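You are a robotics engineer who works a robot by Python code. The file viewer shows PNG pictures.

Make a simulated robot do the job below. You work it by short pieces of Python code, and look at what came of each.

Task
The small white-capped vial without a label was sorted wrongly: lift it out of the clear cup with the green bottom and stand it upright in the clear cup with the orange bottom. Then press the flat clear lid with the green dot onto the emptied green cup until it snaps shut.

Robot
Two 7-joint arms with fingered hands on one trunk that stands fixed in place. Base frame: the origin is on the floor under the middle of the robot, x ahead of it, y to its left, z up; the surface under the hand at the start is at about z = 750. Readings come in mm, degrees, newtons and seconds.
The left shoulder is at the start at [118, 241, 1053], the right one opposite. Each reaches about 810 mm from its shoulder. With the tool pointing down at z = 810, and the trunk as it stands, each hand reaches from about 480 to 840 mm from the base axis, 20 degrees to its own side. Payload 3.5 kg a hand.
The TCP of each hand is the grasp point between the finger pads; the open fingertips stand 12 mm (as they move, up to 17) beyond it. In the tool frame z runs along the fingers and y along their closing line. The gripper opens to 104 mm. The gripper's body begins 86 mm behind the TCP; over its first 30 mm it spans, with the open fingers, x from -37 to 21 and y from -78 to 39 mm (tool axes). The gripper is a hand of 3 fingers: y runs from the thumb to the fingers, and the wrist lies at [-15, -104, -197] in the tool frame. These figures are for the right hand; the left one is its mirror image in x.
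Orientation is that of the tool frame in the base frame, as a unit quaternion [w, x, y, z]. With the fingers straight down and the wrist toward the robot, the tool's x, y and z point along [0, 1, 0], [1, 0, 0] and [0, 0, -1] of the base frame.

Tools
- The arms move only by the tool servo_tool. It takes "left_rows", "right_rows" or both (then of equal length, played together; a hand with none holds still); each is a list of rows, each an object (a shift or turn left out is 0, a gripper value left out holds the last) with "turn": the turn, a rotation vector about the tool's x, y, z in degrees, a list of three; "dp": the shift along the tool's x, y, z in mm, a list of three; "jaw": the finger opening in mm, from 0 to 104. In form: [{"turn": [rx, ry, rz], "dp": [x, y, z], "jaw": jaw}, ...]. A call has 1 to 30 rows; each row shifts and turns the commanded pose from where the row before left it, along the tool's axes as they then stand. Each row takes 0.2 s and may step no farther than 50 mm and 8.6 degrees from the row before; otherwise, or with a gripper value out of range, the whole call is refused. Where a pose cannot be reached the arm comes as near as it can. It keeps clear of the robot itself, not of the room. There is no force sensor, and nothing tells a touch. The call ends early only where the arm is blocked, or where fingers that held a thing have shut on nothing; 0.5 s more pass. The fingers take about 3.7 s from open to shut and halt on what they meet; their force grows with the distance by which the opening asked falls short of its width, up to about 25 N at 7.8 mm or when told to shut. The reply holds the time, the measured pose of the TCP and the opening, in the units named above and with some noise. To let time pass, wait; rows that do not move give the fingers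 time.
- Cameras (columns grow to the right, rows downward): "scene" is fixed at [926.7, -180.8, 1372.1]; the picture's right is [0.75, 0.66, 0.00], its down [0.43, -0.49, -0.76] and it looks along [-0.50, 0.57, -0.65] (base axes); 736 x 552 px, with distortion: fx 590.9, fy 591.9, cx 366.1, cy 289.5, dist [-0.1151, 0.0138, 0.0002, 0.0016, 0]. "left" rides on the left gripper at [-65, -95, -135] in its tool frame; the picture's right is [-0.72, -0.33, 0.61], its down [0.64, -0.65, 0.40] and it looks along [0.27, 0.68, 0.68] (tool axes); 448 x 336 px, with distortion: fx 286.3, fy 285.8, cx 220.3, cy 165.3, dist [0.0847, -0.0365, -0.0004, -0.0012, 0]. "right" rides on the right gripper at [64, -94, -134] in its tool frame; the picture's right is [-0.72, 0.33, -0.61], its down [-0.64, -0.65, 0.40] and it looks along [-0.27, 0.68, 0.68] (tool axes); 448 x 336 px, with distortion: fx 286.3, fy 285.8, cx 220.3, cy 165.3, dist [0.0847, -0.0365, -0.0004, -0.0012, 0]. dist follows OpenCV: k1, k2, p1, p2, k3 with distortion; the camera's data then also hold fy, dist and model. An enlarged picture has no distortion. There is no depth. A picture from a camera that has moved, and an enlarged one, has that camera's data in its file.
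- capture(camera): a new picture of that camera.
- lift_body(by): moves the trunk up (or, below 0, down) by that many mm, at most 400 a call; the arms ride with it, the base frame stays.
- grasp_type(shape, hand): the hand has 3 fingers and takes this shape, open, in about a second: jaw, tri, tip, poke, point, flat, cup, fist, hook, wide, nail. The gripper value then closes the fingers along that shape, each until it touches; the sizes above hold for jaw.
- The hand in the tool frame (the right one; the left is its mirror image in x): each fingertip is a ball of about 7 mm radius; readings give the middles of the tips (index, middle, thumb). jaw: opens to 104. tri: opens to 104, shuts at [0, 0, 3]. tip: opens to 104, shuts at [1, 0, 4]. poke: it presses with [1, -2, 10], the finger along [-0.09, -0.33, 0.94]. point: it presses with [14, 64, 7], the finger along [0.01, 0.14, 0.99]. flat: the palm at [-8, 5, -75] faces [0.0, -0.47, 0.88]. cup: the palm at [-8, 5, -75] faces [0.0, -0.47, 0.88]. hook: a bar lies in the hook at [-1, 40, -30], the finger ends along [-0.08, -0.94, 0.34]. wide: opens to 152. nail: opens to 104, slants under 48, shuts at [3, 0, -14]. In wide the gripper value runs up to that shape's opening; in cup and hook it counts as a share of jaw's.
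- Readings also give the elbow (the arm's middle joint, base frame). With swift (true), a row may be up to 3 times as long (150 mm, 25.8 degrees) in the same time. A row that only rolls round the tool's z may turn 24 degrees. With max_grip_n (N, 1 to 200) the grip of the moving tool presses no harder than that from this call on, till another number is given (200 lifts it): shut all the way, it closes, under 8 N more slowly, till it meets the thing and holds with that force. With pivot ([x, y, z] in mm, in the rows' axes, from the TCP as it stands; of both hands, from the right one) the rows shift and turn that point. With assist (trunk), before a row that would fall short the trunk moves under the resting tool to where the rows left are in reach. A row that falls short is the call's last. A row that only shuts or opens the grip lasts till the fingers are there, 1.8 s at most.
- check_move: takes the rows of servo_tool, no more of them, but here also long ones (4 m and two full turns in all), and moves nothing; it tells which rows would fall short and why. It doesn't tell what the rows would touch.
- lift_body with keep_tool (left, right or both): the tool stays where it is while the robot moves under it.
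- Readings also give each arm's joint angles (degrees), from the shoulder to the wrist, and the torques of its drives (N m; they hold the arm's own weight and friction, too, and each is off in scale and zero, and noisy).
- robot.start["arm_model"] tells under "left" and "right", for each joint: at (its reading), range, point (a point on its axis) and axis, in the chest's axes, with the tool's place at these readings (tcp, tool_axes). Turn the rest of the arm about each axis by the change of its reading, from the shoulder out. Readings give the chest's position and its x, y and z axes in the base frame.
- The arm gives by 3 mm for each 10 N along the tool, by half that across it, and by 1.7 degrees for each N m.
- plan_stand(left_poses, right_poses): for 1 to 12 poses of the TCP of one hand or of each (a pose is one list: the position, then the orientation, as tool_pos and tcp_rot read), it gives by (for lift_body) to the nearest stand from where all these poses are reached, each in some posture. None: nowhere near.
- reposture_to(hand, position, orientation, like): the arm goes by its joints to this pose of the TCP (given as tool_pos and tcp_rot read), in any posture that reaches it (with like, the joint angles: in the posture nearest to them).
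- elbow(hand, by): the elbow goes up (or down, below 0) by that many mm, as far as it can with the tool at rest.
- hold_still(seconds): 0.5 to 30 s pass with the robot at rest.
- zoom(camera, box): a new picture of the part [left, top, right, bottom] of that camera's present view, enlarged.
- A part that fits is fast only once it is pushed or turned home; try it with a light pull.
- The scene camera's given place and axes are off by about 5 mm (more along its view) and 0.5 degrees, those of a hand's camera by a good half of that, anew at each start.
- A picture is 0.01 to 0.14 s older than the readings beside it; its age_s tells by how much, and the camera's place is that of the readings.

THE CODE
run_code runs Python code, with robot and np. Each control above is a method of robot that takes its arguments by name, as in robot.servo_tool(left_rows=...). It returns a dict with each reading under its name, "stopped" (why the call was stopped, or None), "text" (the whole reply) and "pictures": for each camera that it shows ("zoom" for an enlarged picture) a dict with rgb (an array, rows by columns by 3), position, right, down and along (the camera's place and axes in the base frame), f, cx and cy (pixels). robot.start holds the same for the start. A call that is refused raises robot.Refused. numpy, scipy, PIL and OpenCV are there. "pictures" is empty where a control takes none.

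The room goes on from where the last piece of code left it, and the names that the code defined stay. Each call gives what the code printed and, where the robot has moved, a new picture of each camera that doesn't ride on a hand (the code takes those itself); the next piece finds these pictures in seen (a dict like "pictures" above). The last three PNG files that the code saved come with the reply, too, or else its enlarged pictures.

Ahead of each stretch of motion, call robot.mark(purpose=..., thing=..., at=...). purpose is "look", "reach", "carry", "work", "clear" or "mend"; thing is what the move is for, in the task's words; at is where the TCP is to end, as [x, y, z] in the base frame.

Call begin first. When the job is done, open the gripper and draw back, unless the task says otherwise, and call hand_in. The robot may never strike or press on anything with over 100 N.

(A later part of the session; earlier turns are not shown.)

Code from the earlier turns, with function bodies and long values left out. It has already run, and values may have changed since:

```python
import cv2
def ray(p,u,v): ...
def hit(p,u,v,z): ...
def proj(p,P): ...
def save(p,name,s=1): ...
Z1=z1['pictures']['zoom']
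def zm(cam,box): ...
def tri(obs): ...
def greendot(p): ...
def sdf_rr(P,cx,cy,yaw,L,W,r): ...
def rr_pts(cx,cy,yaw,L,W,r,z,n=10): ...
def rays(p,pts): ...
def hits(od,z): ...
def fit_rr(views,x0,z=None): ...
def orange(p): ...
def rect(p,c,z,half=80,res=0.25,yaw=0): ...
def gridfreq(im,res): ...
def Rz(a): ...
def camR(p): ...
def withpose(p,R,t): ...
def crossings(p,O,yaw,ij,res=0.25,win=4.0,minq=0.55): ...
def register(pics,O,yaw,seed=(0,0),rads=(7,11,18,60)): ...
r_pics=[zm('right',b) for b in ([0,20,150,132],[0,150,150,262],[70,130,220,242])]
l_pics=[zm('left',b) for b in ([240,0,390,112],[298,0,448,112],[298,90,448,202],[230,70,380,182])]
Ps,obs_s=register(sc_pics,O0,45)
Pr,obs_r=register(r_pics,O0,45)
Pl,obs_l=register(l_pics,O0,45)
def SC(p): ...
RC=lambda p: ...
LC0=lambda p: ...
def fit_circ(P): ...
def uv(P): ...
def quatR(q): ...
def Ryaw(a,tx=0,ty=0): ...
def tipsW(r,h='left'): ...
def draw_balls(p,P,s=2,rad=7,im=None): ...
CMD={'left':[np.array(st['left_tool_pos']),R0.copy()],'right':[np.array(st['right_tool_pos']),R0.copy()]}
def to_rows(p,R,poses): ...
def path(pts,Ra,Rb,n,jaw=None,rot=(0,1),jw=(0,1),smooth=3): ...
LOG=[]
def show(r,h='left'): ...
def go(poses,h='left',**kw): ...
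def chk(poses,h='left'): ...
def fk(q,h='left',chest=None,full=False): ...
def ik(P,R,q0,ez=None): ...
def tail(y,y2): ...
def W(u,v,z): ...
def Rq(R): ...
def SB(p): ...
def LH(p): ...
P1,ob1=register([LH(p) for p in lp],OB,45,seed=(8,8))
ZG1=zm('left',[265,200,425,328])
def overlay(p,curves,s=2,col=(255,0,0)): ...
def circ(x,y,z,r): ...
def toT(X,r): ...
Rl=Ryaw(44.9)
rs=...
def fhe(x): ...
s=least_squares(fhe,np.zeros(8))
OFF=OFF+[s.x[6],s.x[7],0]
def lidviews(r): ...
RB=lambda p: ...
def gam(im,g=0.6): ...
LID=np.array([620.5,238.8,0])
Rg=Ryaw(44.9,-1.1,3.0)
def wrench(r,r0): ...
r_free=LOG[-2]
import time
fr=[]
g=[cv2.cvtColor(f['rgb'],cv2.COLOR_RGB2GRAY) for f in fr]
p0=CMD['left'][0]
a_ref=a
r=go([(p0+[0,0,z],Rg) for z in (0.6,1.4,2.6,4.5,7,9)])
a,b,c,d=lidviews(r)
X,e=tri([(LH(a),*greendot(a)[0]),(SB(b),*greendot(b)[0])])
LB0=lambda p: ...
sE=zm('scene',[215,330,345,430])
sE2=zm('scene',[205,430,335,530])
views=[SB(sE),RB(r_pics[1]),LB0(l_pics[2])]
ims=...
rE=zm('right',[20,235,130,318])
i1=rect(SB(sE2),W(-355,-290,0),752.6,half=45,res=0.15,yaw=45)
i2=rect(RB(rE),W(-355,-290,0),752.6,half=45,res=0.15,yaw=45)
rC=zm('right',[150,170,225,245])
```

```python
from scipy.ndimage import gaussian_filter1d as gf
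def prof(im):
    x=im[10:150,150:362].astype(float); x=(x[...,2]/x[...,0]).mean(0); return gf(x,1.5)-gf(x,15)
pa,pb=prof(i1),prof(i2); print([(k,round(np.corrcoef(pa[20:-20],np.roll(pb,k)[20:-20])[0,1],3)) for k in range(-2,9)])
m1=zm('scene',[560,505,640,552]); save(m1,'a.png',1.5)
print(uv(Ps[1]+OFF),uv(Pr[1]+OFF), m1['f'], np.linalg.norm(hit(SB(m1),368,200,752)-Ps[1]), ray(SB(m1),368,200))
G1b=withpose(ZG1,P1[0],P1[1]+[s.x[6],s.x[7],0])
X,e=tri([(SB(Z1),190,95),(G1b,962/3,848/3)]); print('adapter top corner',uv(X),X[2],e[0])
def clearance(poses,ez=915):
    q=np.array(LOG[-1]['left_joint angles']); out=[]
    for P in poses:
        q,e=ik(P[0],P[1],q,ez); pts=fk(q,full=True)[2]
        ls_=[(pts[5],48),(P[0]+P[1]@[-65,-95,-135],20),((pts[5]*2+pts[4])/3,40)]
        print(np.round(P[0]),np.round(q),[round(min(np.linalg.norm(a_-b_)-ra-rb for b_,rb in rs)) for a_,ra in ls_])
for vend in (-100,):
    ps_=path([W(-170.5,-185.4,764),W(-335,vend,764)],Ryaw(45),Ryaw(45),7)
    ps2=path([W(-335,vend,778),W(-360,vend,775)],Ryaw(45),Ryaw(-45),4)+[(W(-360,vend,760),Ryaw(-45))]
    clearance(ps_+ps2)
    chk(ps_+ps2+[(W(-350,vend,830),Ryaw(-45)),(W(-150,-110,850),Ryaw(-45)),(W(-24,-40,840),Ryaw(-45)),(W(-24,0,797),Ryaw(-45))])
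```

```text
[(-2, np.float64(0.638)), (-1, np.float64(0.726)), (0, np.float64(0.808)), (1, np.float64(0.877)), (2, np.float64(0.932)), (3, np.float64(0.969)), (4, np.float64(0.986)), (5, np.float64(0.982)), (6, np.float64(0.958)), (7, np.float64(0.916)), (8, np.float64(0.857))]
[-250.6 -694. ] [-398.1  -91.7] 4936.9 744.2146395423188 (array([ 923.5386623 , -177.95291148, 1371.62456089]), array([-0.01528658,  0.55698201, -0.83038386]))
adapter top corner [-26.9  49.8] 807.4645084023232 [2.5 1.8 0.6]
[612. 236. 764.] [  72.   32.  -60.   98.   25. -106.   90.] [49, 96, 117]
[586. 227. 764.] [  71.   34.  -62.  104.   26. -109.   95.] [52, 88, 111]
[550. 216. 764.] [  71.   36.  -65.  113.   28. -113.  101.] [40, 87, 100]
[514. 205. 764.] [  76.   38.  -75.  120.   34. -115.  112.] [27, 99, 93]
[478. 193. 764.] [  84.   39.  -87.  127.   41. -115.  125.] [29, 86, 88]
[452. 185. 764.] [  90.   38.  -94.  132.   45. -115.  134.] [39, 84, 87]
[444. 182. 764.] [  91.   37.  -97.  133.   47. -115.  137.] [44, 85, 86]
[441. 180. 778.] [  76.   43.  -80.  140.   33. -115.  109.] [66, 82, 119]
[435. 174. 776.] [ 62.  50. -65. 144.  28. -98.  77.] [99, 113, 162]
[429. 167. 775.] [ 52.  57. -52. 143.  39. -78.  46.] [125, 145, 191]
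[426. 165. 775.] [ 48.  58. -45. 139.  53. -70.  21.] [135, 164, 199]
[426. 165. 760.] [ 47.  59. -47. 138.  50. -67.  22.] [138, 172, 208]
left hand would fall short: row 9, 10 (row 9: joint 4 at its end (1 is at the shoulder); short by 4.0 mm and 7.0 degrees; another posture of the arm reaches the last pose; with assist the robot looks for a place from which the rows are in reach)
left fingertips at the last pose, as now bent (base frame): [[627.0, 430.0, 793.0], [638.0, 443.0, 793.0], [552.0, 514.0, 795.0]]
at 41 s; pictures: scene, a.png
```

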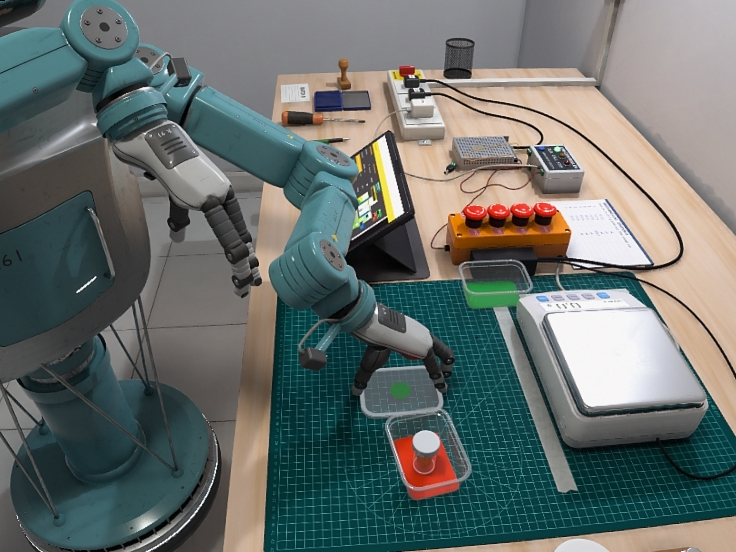

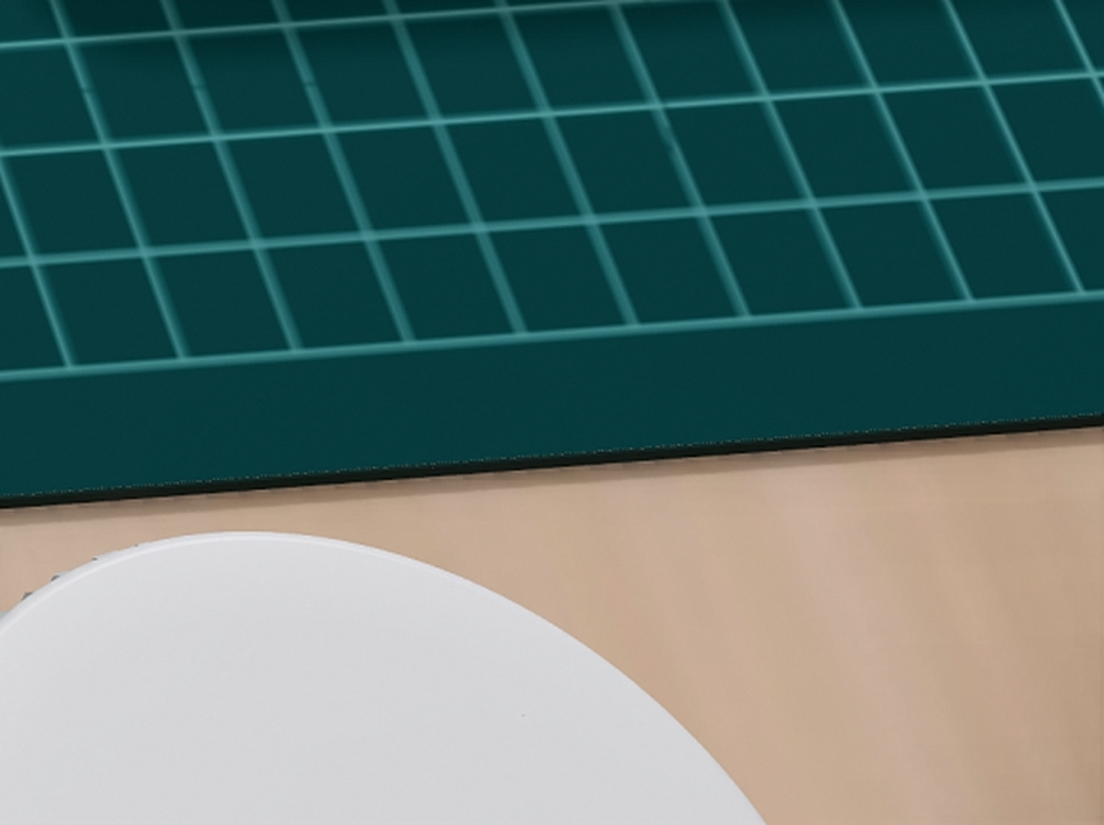

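```python
Rd=Ryaw(45,0,0.5); vend=-108
A0=W(-170.5+4,-185.4-1,0); A1=W(-335+4,vend-1,0)
press=[(CMD['left'][0]+[0,0,3],Ryaw(45,-0.7,2.2),None),(A0*[1,1,0]*0.5+CMD['left'][0]*[.5,.5,0]+[0,0,771],Ryaw(45,-0.3,1.3),76),(A0+[0,0,771],Rd,76),(A0+[0,0,770.5],Rd,76),(A0+[0,0,770],Rd,76),(A0+[0,0,769],Rd,76),(A0+[0,0,766.5],Rd,76),(A0+[0,0,764],Rd,76)]
drag=path([A0+[0,0,764],A1+[0,0,764]],Rd,Rd,6)
turn=path([A1+[0,0,764],A1+[0,0,780],W(-325,vend-25,782),W(-360,vend-15,778),W(-360,vend,775)],Rd,Ryaw(-45),10,rot=(0.2,1))
chk(press+drag+turn+[(W(-360,vend,760),Ryaw(-45)),(W(-350,vend,830),Ryaw(-45)),(W(-150,-110,850),Ryaw(-45)),(W(-24,-40,840),Ryaw(-45)),(W(-24,0,797),Ryaw(-45))])
clearance(drag)
robot.mark(purpose='mend',thing='flat clear lid with the green dot',at=[float(A1[0]),float(A1[1]),766])
r=go(press,max_grip_n=200)
a,b,c,d=lidviews(r); print(np.round((tipsW(r)-LID)@Rz(44.9),1)); print(wrench(r,r_free))
print('dot',uv(hit(SB(b),*greendot(b)[0],756.4)))
```

```text
every row is in reach
left fingertips at the last pose, as now bent (base frame): [[627.0, 430.0, 793.0], [638.0, 443.0, 793.0], [552.0, 514.0, 795.0]]
[613. 236. 764.] [  72.   32.  -60.   97.   24. -106.   90.] [48, 97, 116]
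[579. 224. 764.] [  71.   34.  -63.  106.   26. -110.   96.] [52, 87, 107]
[539. 210. 764.] [  72.   36.  -67.  115.   29. -115.  103.] [31, 90, 93]
[498. 195. 764.] [  81.   38.  -82.  123.   38. -115.  119.] [21, 93, 84]
[464. 183. 764.] [  89.   37.  -92.  129.   45. -115.  131.] [29, 85, 80]
[453. 179. 764.] [  91.   36.  -95.  130.   47. -115.  135.] [34, 85, 79]
t 43.1 stopped None pos [623.1, 242.2, 767.9] err [-1.   1.7  3.9] roterr [-0.29 -0.01  0.18] w 76.7
  tips [[-6.0, 45.2, 3.6], [11.8, 45.6, 3.0], [-0.1, -46.2, 2.8]] elbow [350.6, 379.5, 916.3] chest [98.4, -0.0, 1059.0]
  q [72.6, 31.9, -59.2, 94.8, 24.2, -104.5, 87.6] tau [9.85, 1.67, 3.02, 1.53, 0.06, 0.42, 0.03]
[[ 49.5  -5.5 764.5]
 [ 49.9  12.3 765.2]
 [-41.9   0.6 764.9]]
(array([-0.3,  0.9,  7.5]), array([0.18, 0.03, 0.09]))
dot [-170.4 -185.5]
at 43 s; pictures: scene, a.png, b.png, c.png
```

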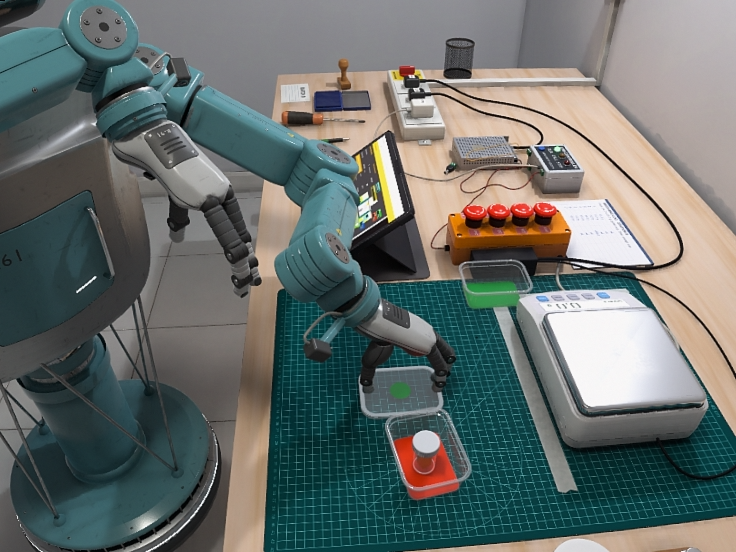

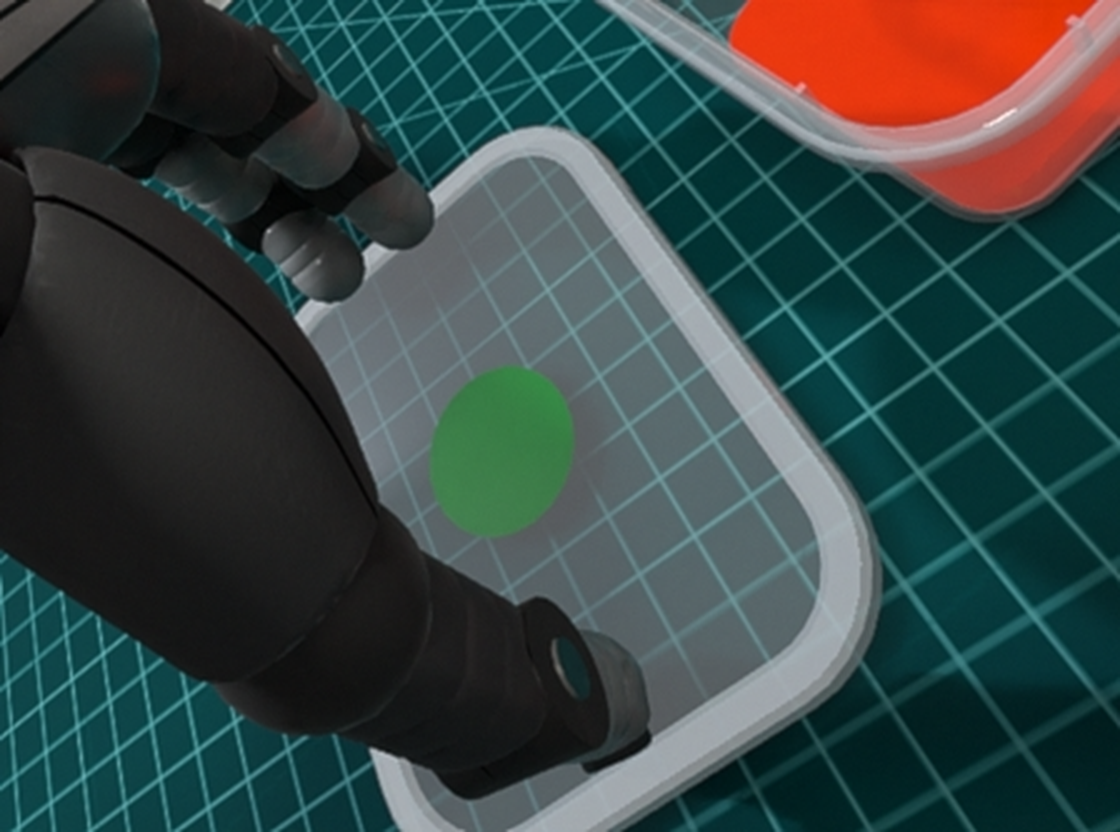

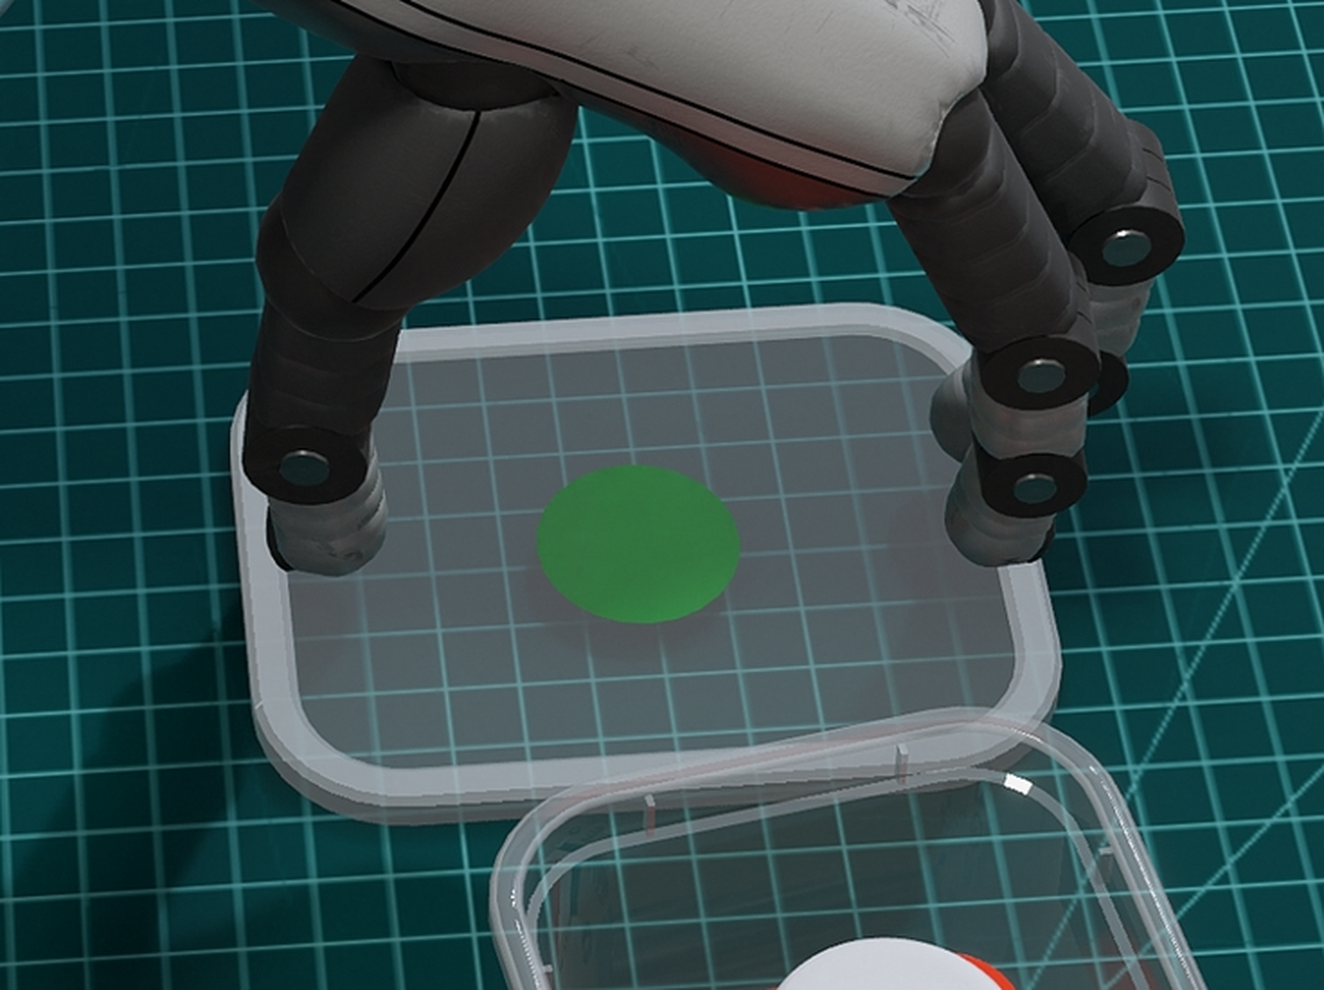

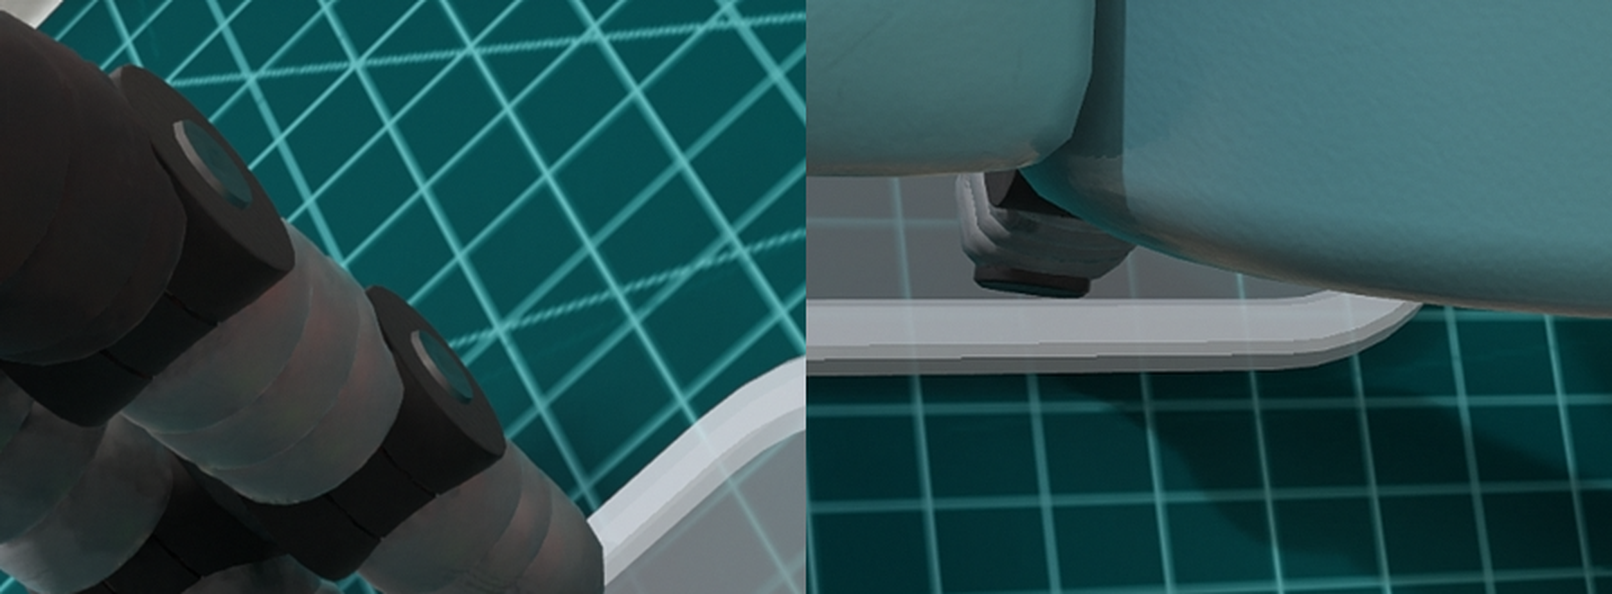

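```python
d0=greendot(a)[0]
Am=A0+(A1-A0)*0.2
r=go(path([CMD['left'][0],Am+[0,0,765]],Rd,Rd,4))
a=zm('left',[150,110,380,336]); d1=greendot(a)[0]; print(d0,d1)
if np.linalg.norm(d1-d0)<6 and r['stopped'] is None:
    r=go(path([CMD['left'][0],A1+[0,0,765]],Rd,Rd,13))
a=zm('left',[150,110,380,336]); save(a,'a.png',2.5); print(greendot(a)[0], wrench(r,r_free))
b=zm('scene',[200,270,400,420]); save(b,'b.png',1.5)
print('dot',uv(hit(LH(a),*greendot(a)[0],756.4)))
```

```text
t 44.4 stopped None pos [589.9, 228.9, 768.0] err [0.  0.8 3. ] roterr [-0.64 -0.24  0.28] w 78.3
  tips [[-7.6, 45.2, 3.7], [10.9, 46.1, 3.7], [-0.1, -46.2, 2.8]] elbow [342.6, 386.0, 909.3] chest [98.8, 0.1, 1058.9]
  q [69.7, 33.1, -59.1, 103.7, 23.3, -109.9, 91.4] tau [9.17, 1.41, 2.49, 1.98, 0.84, -0.16, -0.09]
[200.32969656 180.02863962] [197.95256167 105.04648956]
[197.95884579 105.03122044] (array([ 3.4, -2. ,  6.8]), array([ 0.16, -0.12,  0.04]))
dot [-172.9 -185.4]
at 44 s; pictures: scene, a.png, b.png
```

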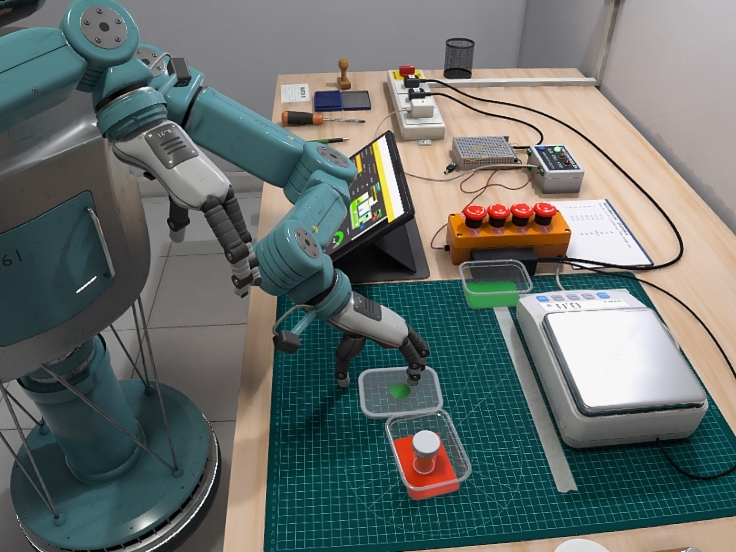

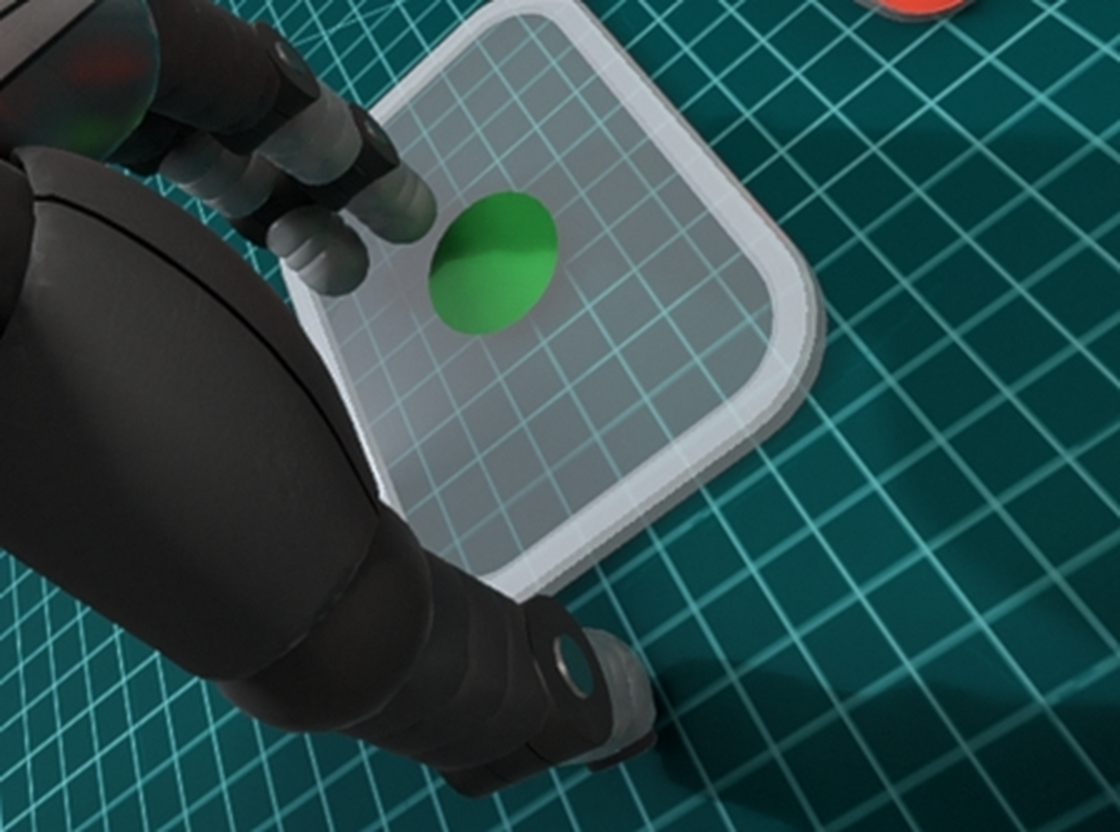

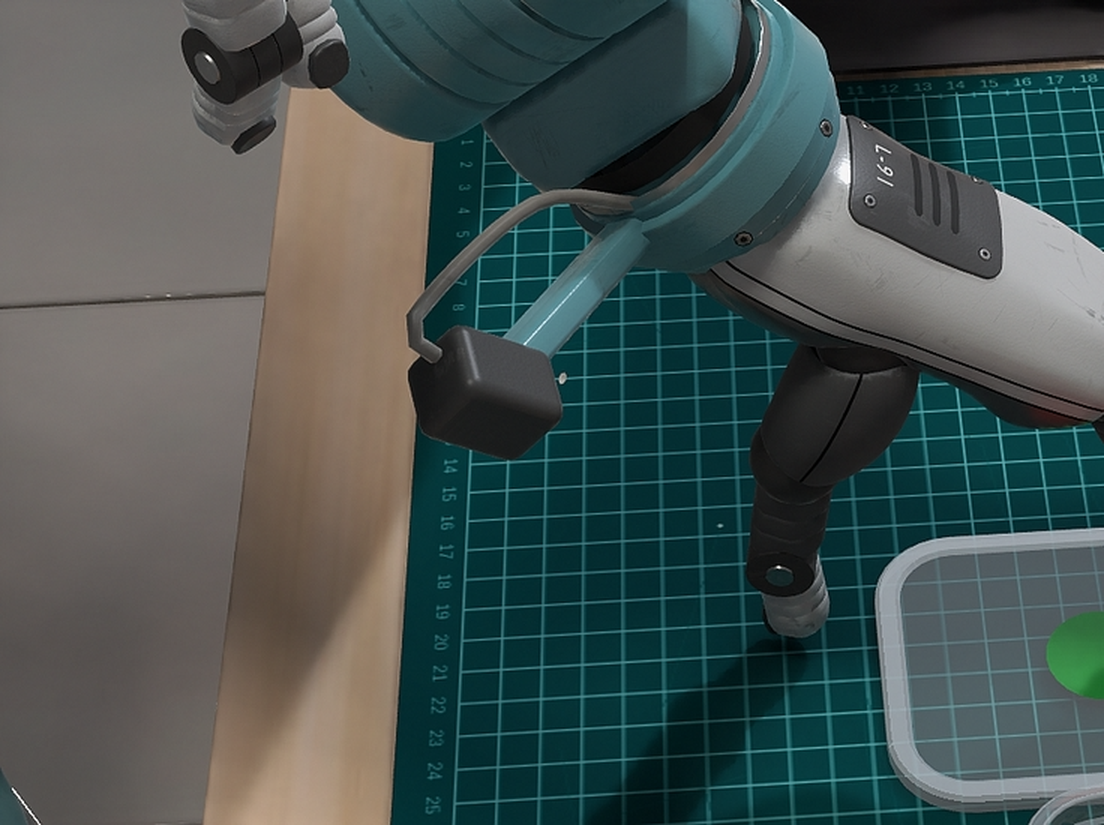

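```python
b=zm('scene',[335,335,470,435]); save(overlay(SB(b),[rr_pts(*W(-172.4,-185.4,0)[:2],45.3,108.7,82.7,19,756.3)],1.5),'c.png')
LID=W(-172.4,-185.4,0); Rg=Ryaw(45,-0.7,2.0)
Pl_=LID-Rl@[1.5,0,0]; p0=CMD['left'][0]
poses=path([p0,p0+[0,0,8],Pl_+[0,0,774],Pl_+[0,0,768],Pl_+[0,0,760.5]],Rd,Rg,11)
poses=[(p,R,None if i<1 else 116) for i,(p,R,_) in enumerate(poses)]
print(np.round([q[0] for q in poses],1))
robot.mark(purpose='mend',thing='flat clear lid with the green dot',at=[float(Pl_[0]),float(Pl_[1]),761])
r=go(poses)
a,b,c,d=lidviews(r); print(np.round((tipsW(r)-LID)@Rz(44.9),1)); print(wrench(r,r_free))
print('dot',uv(hit(SB(b),*greendot(b)[0],756.4)))
```

```text
[[589.9 228.1 765.9]
 [589.9 228.1 768.8]
 [592.9 228.9 771.9]
 [598.8 230.4 773.1]
 [604.8 232.  773.5]
 [610.9 233.5 773.6]
 [616.9 235.1 773. ]
 [620.3 235.9 769. ]
 [620.3 235.9 764.3]
 [620.3 235.9 761.4]
 [620.3 235.9 760.5]]
t 46.8 stopped None pos [618.3, 236.0, 761.4] err [-2.   0.1  0.9] roterr [0.29 0.02 0.29] w 112.9
  tips [[-5.8, 63.8, 1.0], [10.7, 65.8, 0.7], [0.0, -65.0, -1.0]] elbow [350.1, 373.1, 908.4] chest [99.1, 0.1, 1058.8]
  q [71.8, 30.5, -59.5, 94.5, 22.7, -106.0, 87.2] tau [13.27, 1.77, 4.26, 2.53, -0.77, 0.1, 0.05]
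[[ 62.5  -6.  760.6]
 [ 64.5  10.4 761.5]
 [-66.3   0.1 762. ]]
(array([ 0.7, -0.5,  0.4]), array([0.08, 0.3 , 0.01]))
dot [-170.6 -185.3]
at 47 s; pictures: scene, a.png, b.png, c.png
```

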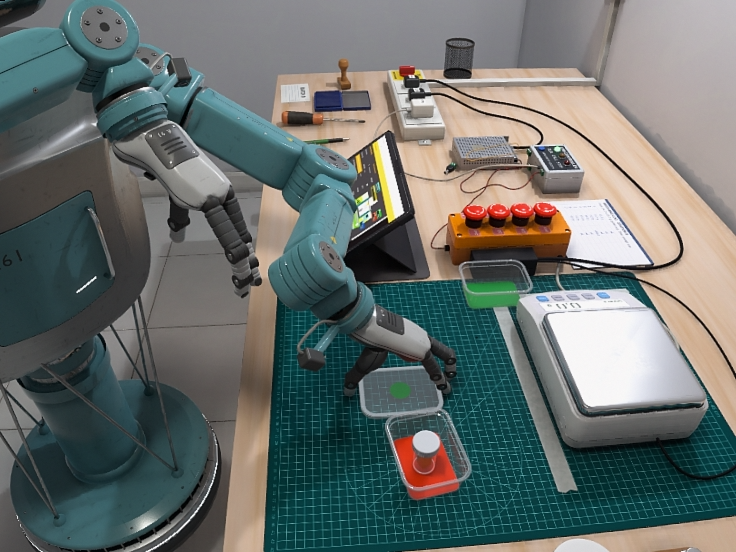

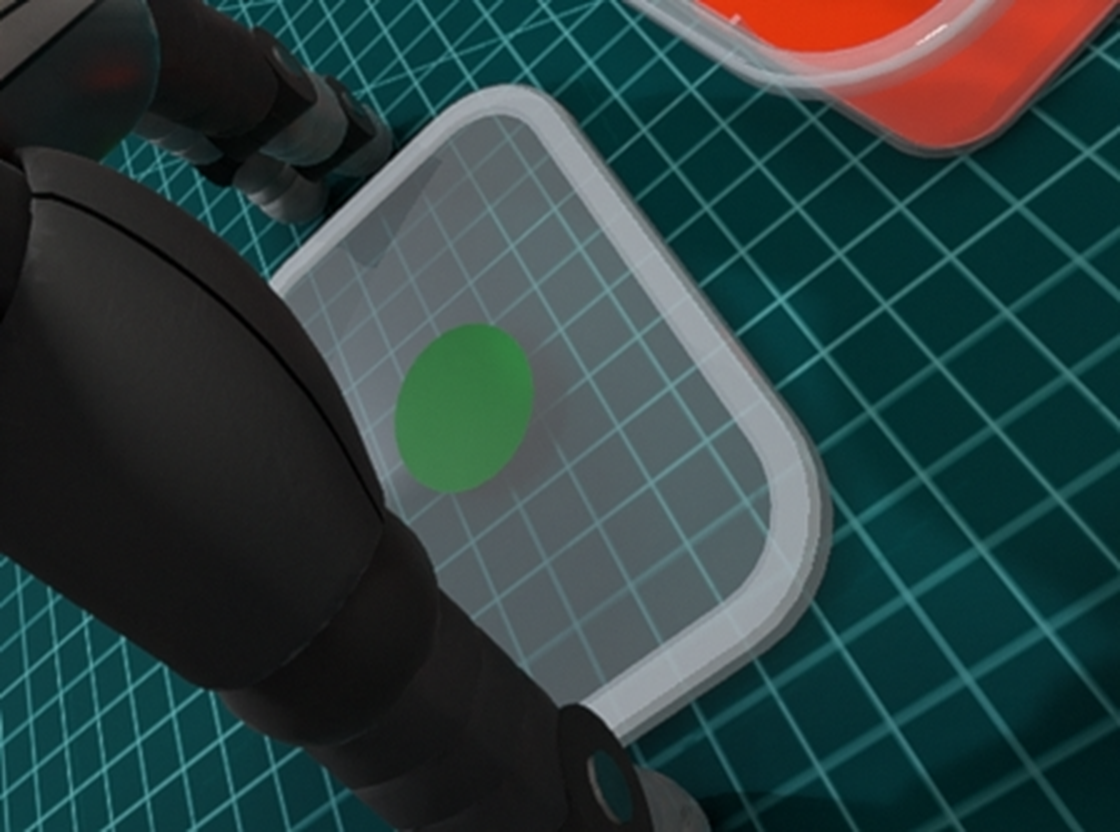

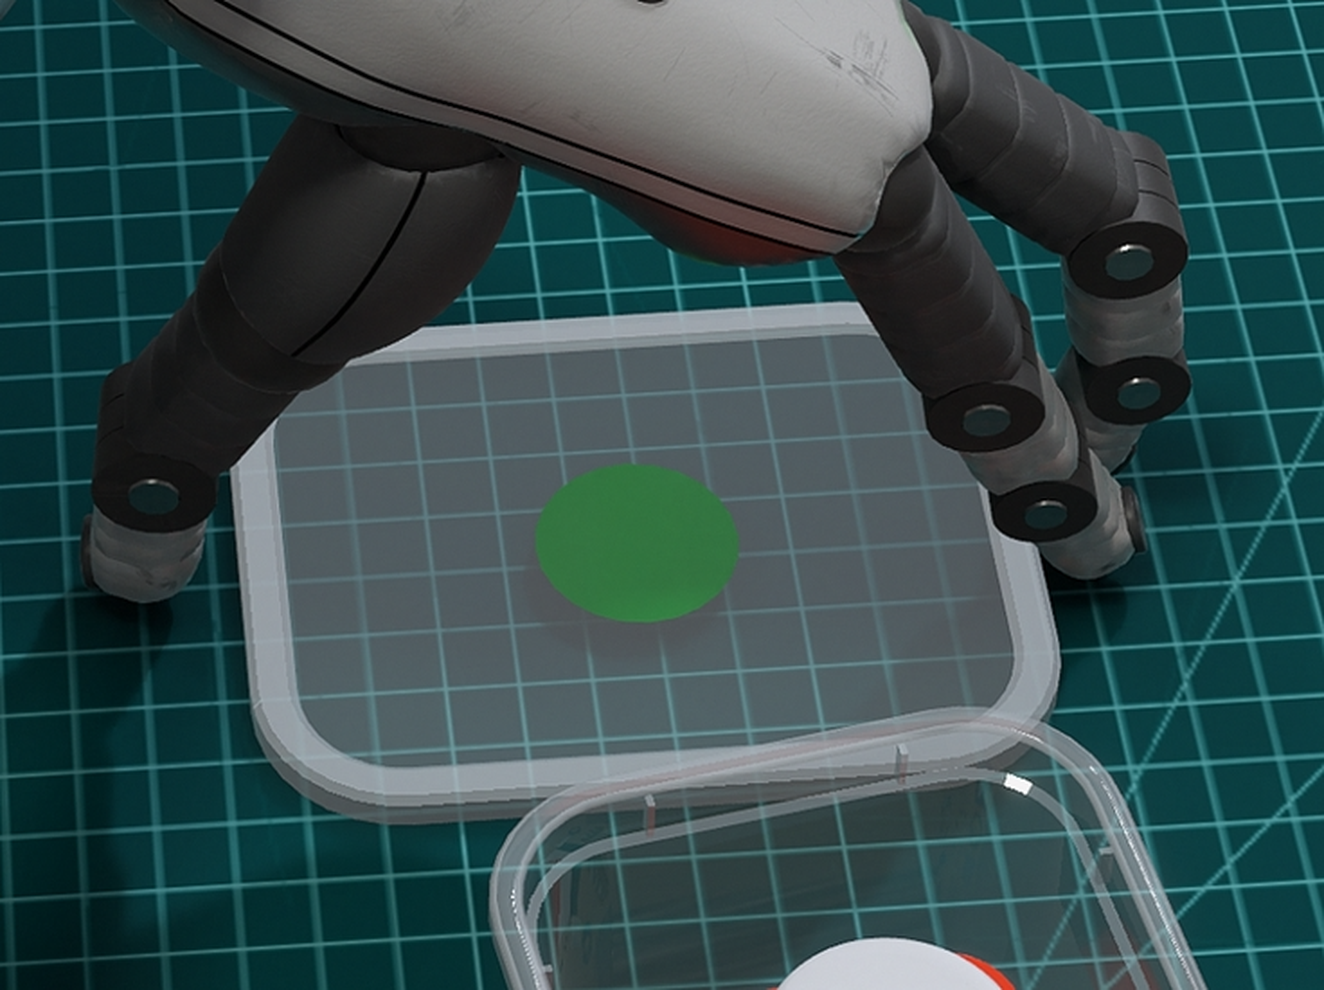

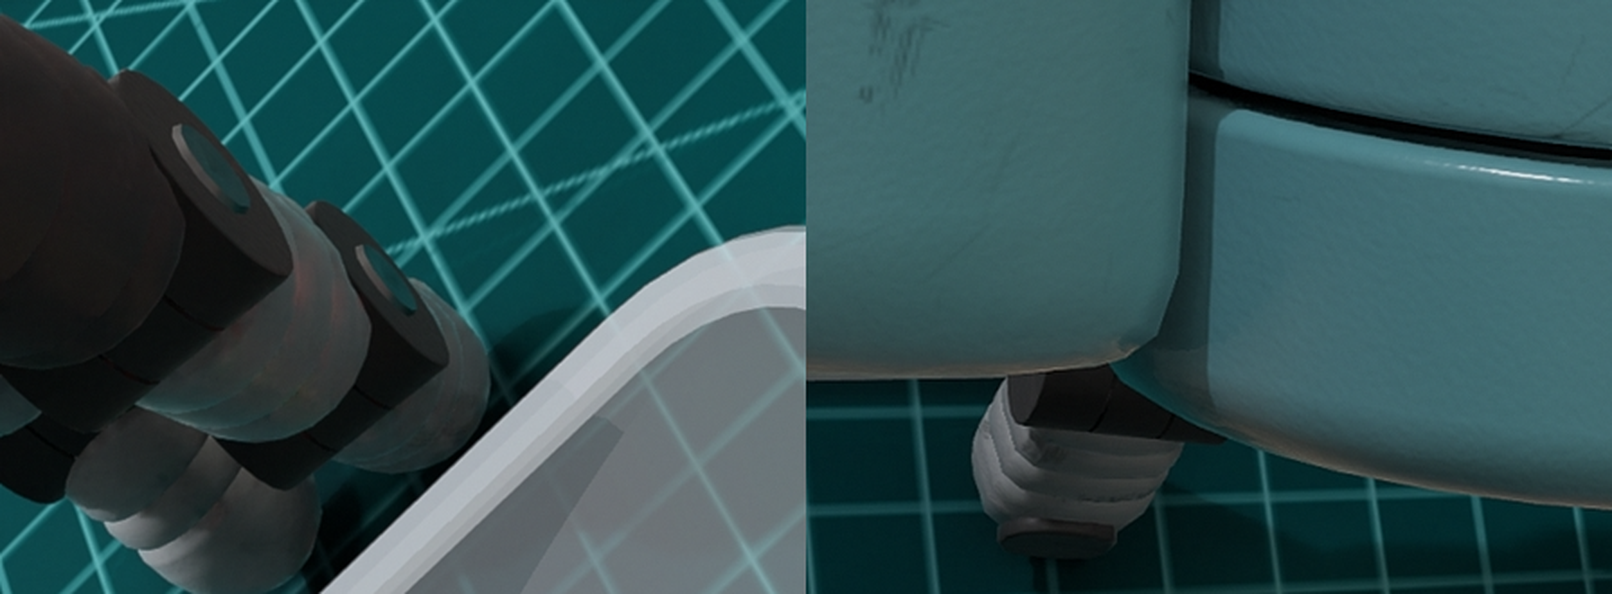

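```python
p0=CMD['left'][0].copy(); p0[2]=760.8
E1=W(-334,vend-1.5,760.8)
robot.mark(purpose='mend',thing='flat clear lid with the green dot',at=[float(x) for x in E1])
r=go([(p0,Rg,102)],max_grip_n=5)
a=zm('left',[150,110,380,336]); d0=greendot(a)[0]; save(a,'c.png',2.5); print(wrench(r,r_free))
r=go(path([p0,p0+(E1-p0)*0.2],Rg,Rg,5))
a=zm('left',[150,110,380,336]); d1=greendot(a)[0]; print(d0,d1,wrench(r,r_free))
if np.linalg.norm(d1-d0)<8 and r['stopped'] is None:
    r=go(path([CMD['left'][0],E1],Rg,Rg,14))
a=zm('left',[150,110,380,336]); save(a,'a.png',2.5); print(greendot(a)[0], wrench(r,r_free))
b=zm('scene',[200,270,400,420]); save(b,'b.png',1.5)
print('dot',uv(hit(LH(a),*greendot(a)[0],756.4)))
```

```text
t 47.9 stopped None pos [618.8, 237.2, 762.1] err [-1.5  1.3  1.3] roterr [0.29 0.02 0.29] w 107.1
  tips [[-5.6, 57.9, 2.9], [11.1, 60.3, 3.0], [0.1, -60.0, 0.8]] elbow [351.8, 372.8, 912.7] chest [98.8, 0.1, 1058.9]
  q [71.9, 30.6, -59.5, 94.7, 22.7, -106.1, 87.2] tau [12.38, 1.62, 3.94, 2.36, -0.5, 0.07, 0.01]
(array([ 1. , -0.6,  1.8]), array([0.07, 0.24, 0.02]))
t 49.4 stopped None pos [586.8, 226.0, 763.6] err [0.3 2.  2.8] roterr [-0.26 -0.12  0.28] w 103.1
  tips [[-4.8, 57.4, 3.4], [10.7, 59.0, 3.6], [0.5, -59.0, 1.5]] elbow [342.2, 378.0, 905.4] chest [98.7, 0.1, 1059.2]
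  q [70.1, 32.1, -60.7, 103.0, 23.0, -111.0, 91.7] tau [9.55, 0.68, 2.4, 1.8, 0.67, -0.2, -0.1]
[190.86533753 170.58901714] [193.14179104 167.93354655] (array([ 3.2, -1.3,  6.7]), array([-0.05,  0.01, -0.07]))
t 52.7 stopped None pos [451.3, 179.1, 763.8] err [0.  2.7 3. ] roterr [-0.94  0.04  0.42] w 106.4
  tips [[-6.2, 57.7, 1.9], [11.5, 61.9, 3.1], [0.5, -59.0, 1.5]] elbow [377.2, 387.7, 993.9] chest [99.0, 0.2, 1058.6]
  q [94.7, 34.0, -99.8, 130.2, 49.1, -115.3, 137.7] tau [7.55, -0.18, 2.62, 1.42, 0.96, 0.71, -0.06]
[189.94581673 145.31952191] (array([ 2.3,  0.1, 10.7]), array([-0.63,  0.03, -0.55]))
dot [-323.  -112.3]
at 53 s; pictures: scene, c.png, a.png, b.png
```

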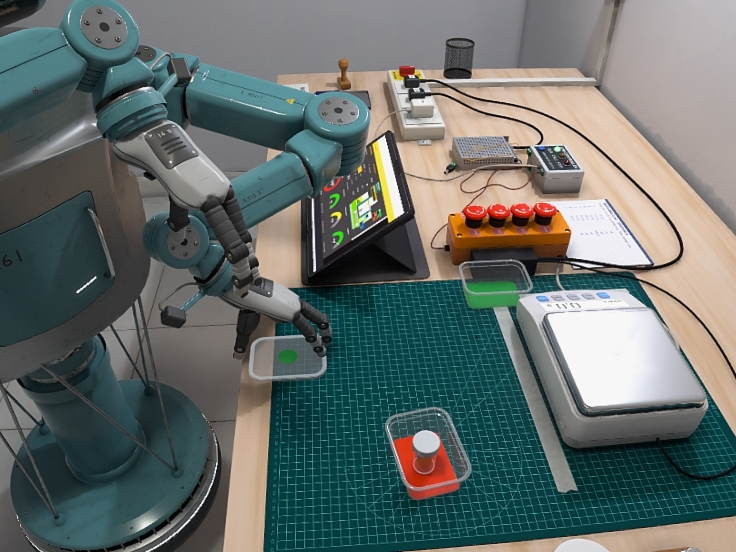

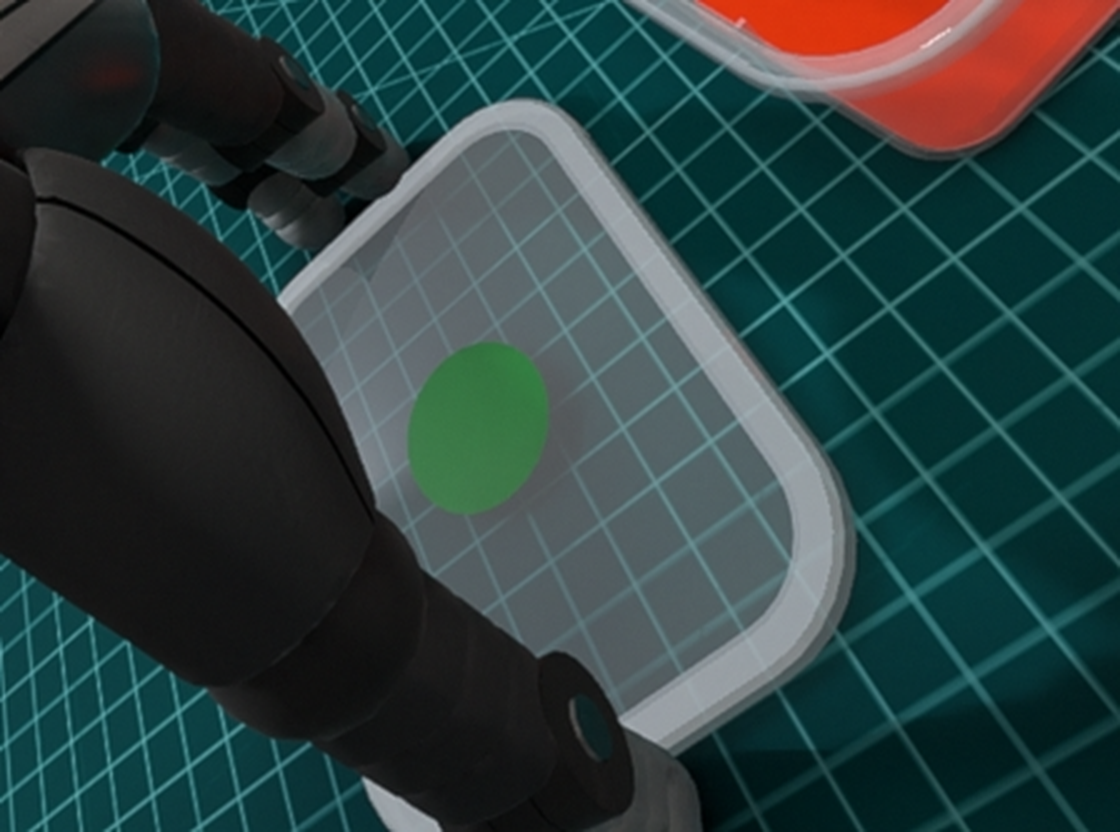

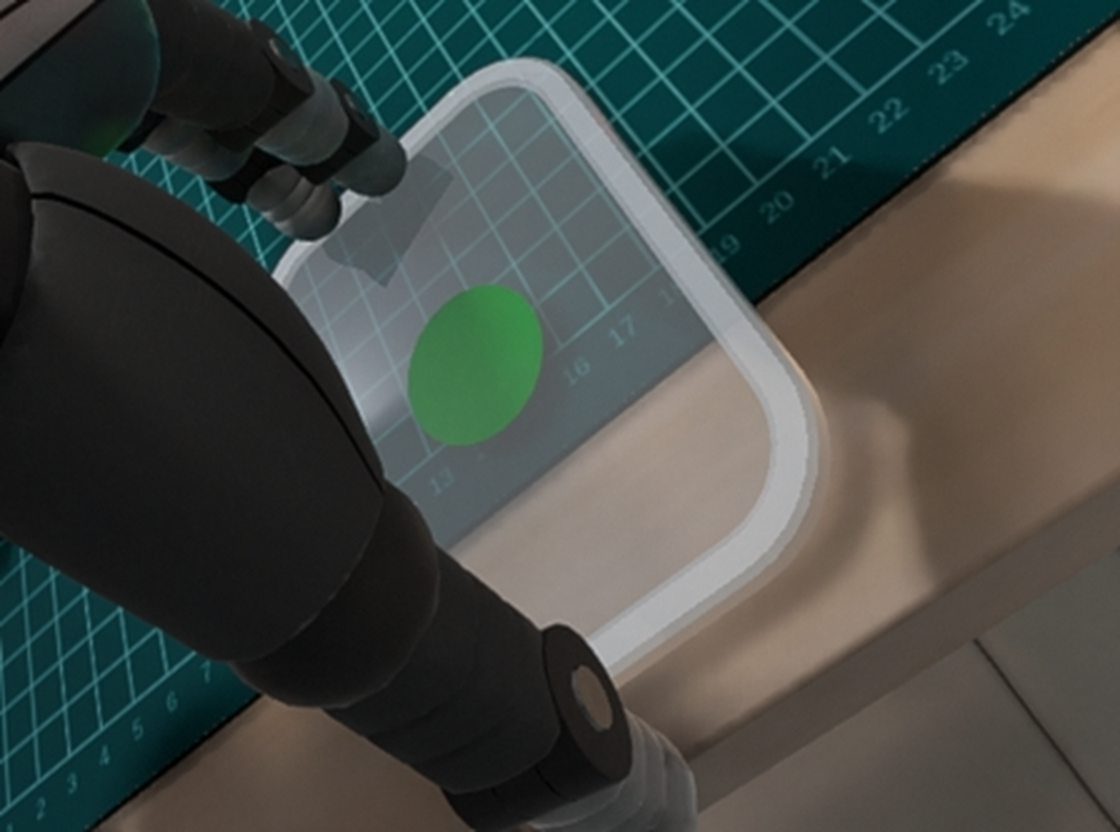

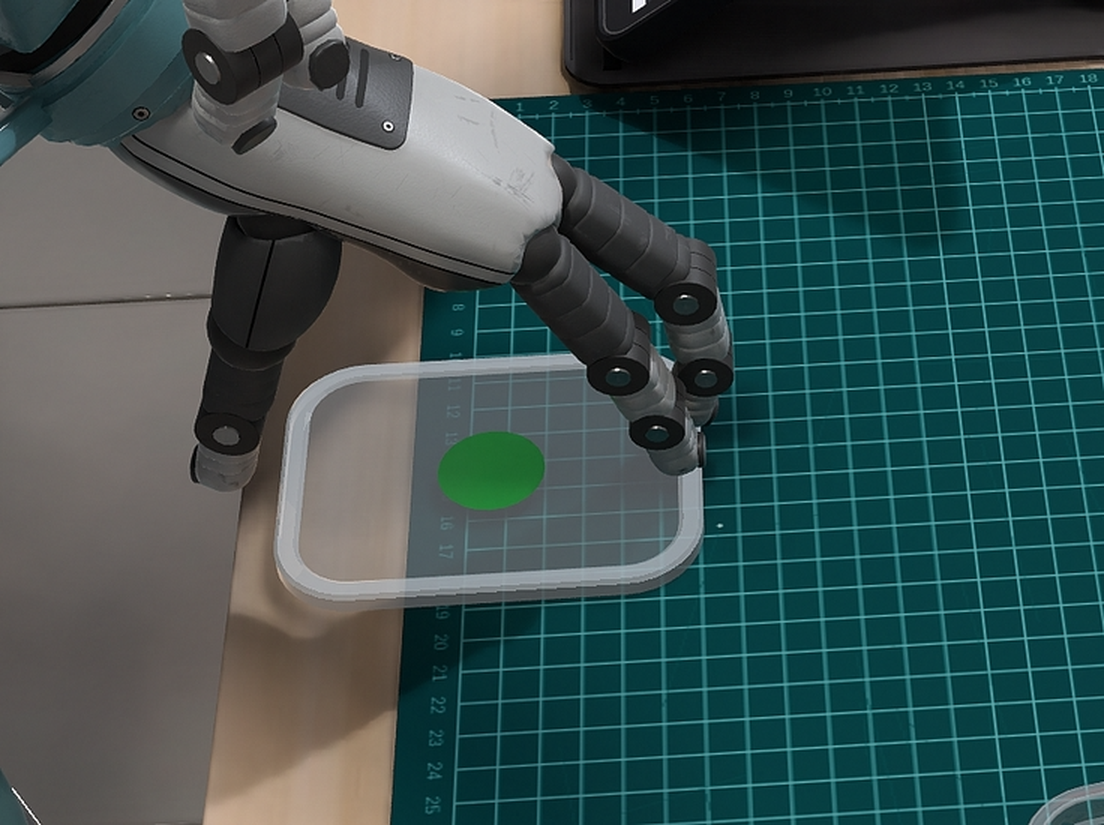

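```python
c0=uv(hit(SB(b),*greendot(b)[0],756.4)); print(c0, uv(r['left_tool_pos']))
Rp=Ryaw(45,0.5,2.0); p0=CMD['left'][0]; vv=c0[1]-2.0
ub=c0[0]+60.5+5-68      # fingers (y about 68) 5 mm behind the lid's end
poses=[(p0+[0,0,4],Rg,None),(W(-332,vv,767.5),Rp,122),(W(ub-2,vv,767.5),Rp,122),(W(ub,vv,766),Rp,122),(W(ub,vv,763),Rp,122),(W(ub,vv,760),Rp,122),(W(ub,vv,758),Rp,122)]
chk(poses+[(W(-338+60.5-68,vv,758),Rp)])
robot.mark(purpose='mend',thing='flat clear lid with the green dot',at=[float(x) for x in W(-345.5,vv,758)])
r=go(poses,max_grip_n=200)
def views2():
    a=zm('left',[150,110,380,336]); save(a,'a.png',2.5)
    b=zm('scene',[215,300,355,405]); save(b,'b.png',1.8); return a,b
a,b=views2(); print(uv(tipsW(r)),tipsW(r)[:,2]); print('dot',uv(hit(SB(b),*greendot(b)[0],756.4)))
```

```text
[-322.8 -111.5] [-332.1 -107.6]
every row is in reach
left fingertips at the last pose, as now bent (base frame): [[489.0, 204.0, 755.0], [480.0, 219.0, 755.0], [402.0, 125.0, 756.0]]
t 54.6 stopped None pos [458.7, 182.0, 758.1] err [-1.5  2.3  0.1] roterr [-0.14  0.08  0.18] w 123.1
  tips [[-5.7, 66.6, -2.6], [10.9, 67.7, -1.8], [0.4, -69.3, -2.9]] elbow [388.5, 377.9, 1042.0] chest [99.0, 0.1, 1059.0]
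  q [105.7, 32.5, -111.2, 128.0, 55.7, -104.1, 142.1] tau [11.66, 0.05, 4.06, 0.7, -0.4, -0.2, 0.06]
[[-258.2 -116.8]
 [-257.  -100.2]
 [-394.1 -110.3]] [760.06224262 759.85844657 761.45896622]
dot [-329.8 -111.8]
at 55 s; pictures: scene, a.png, b.png
```

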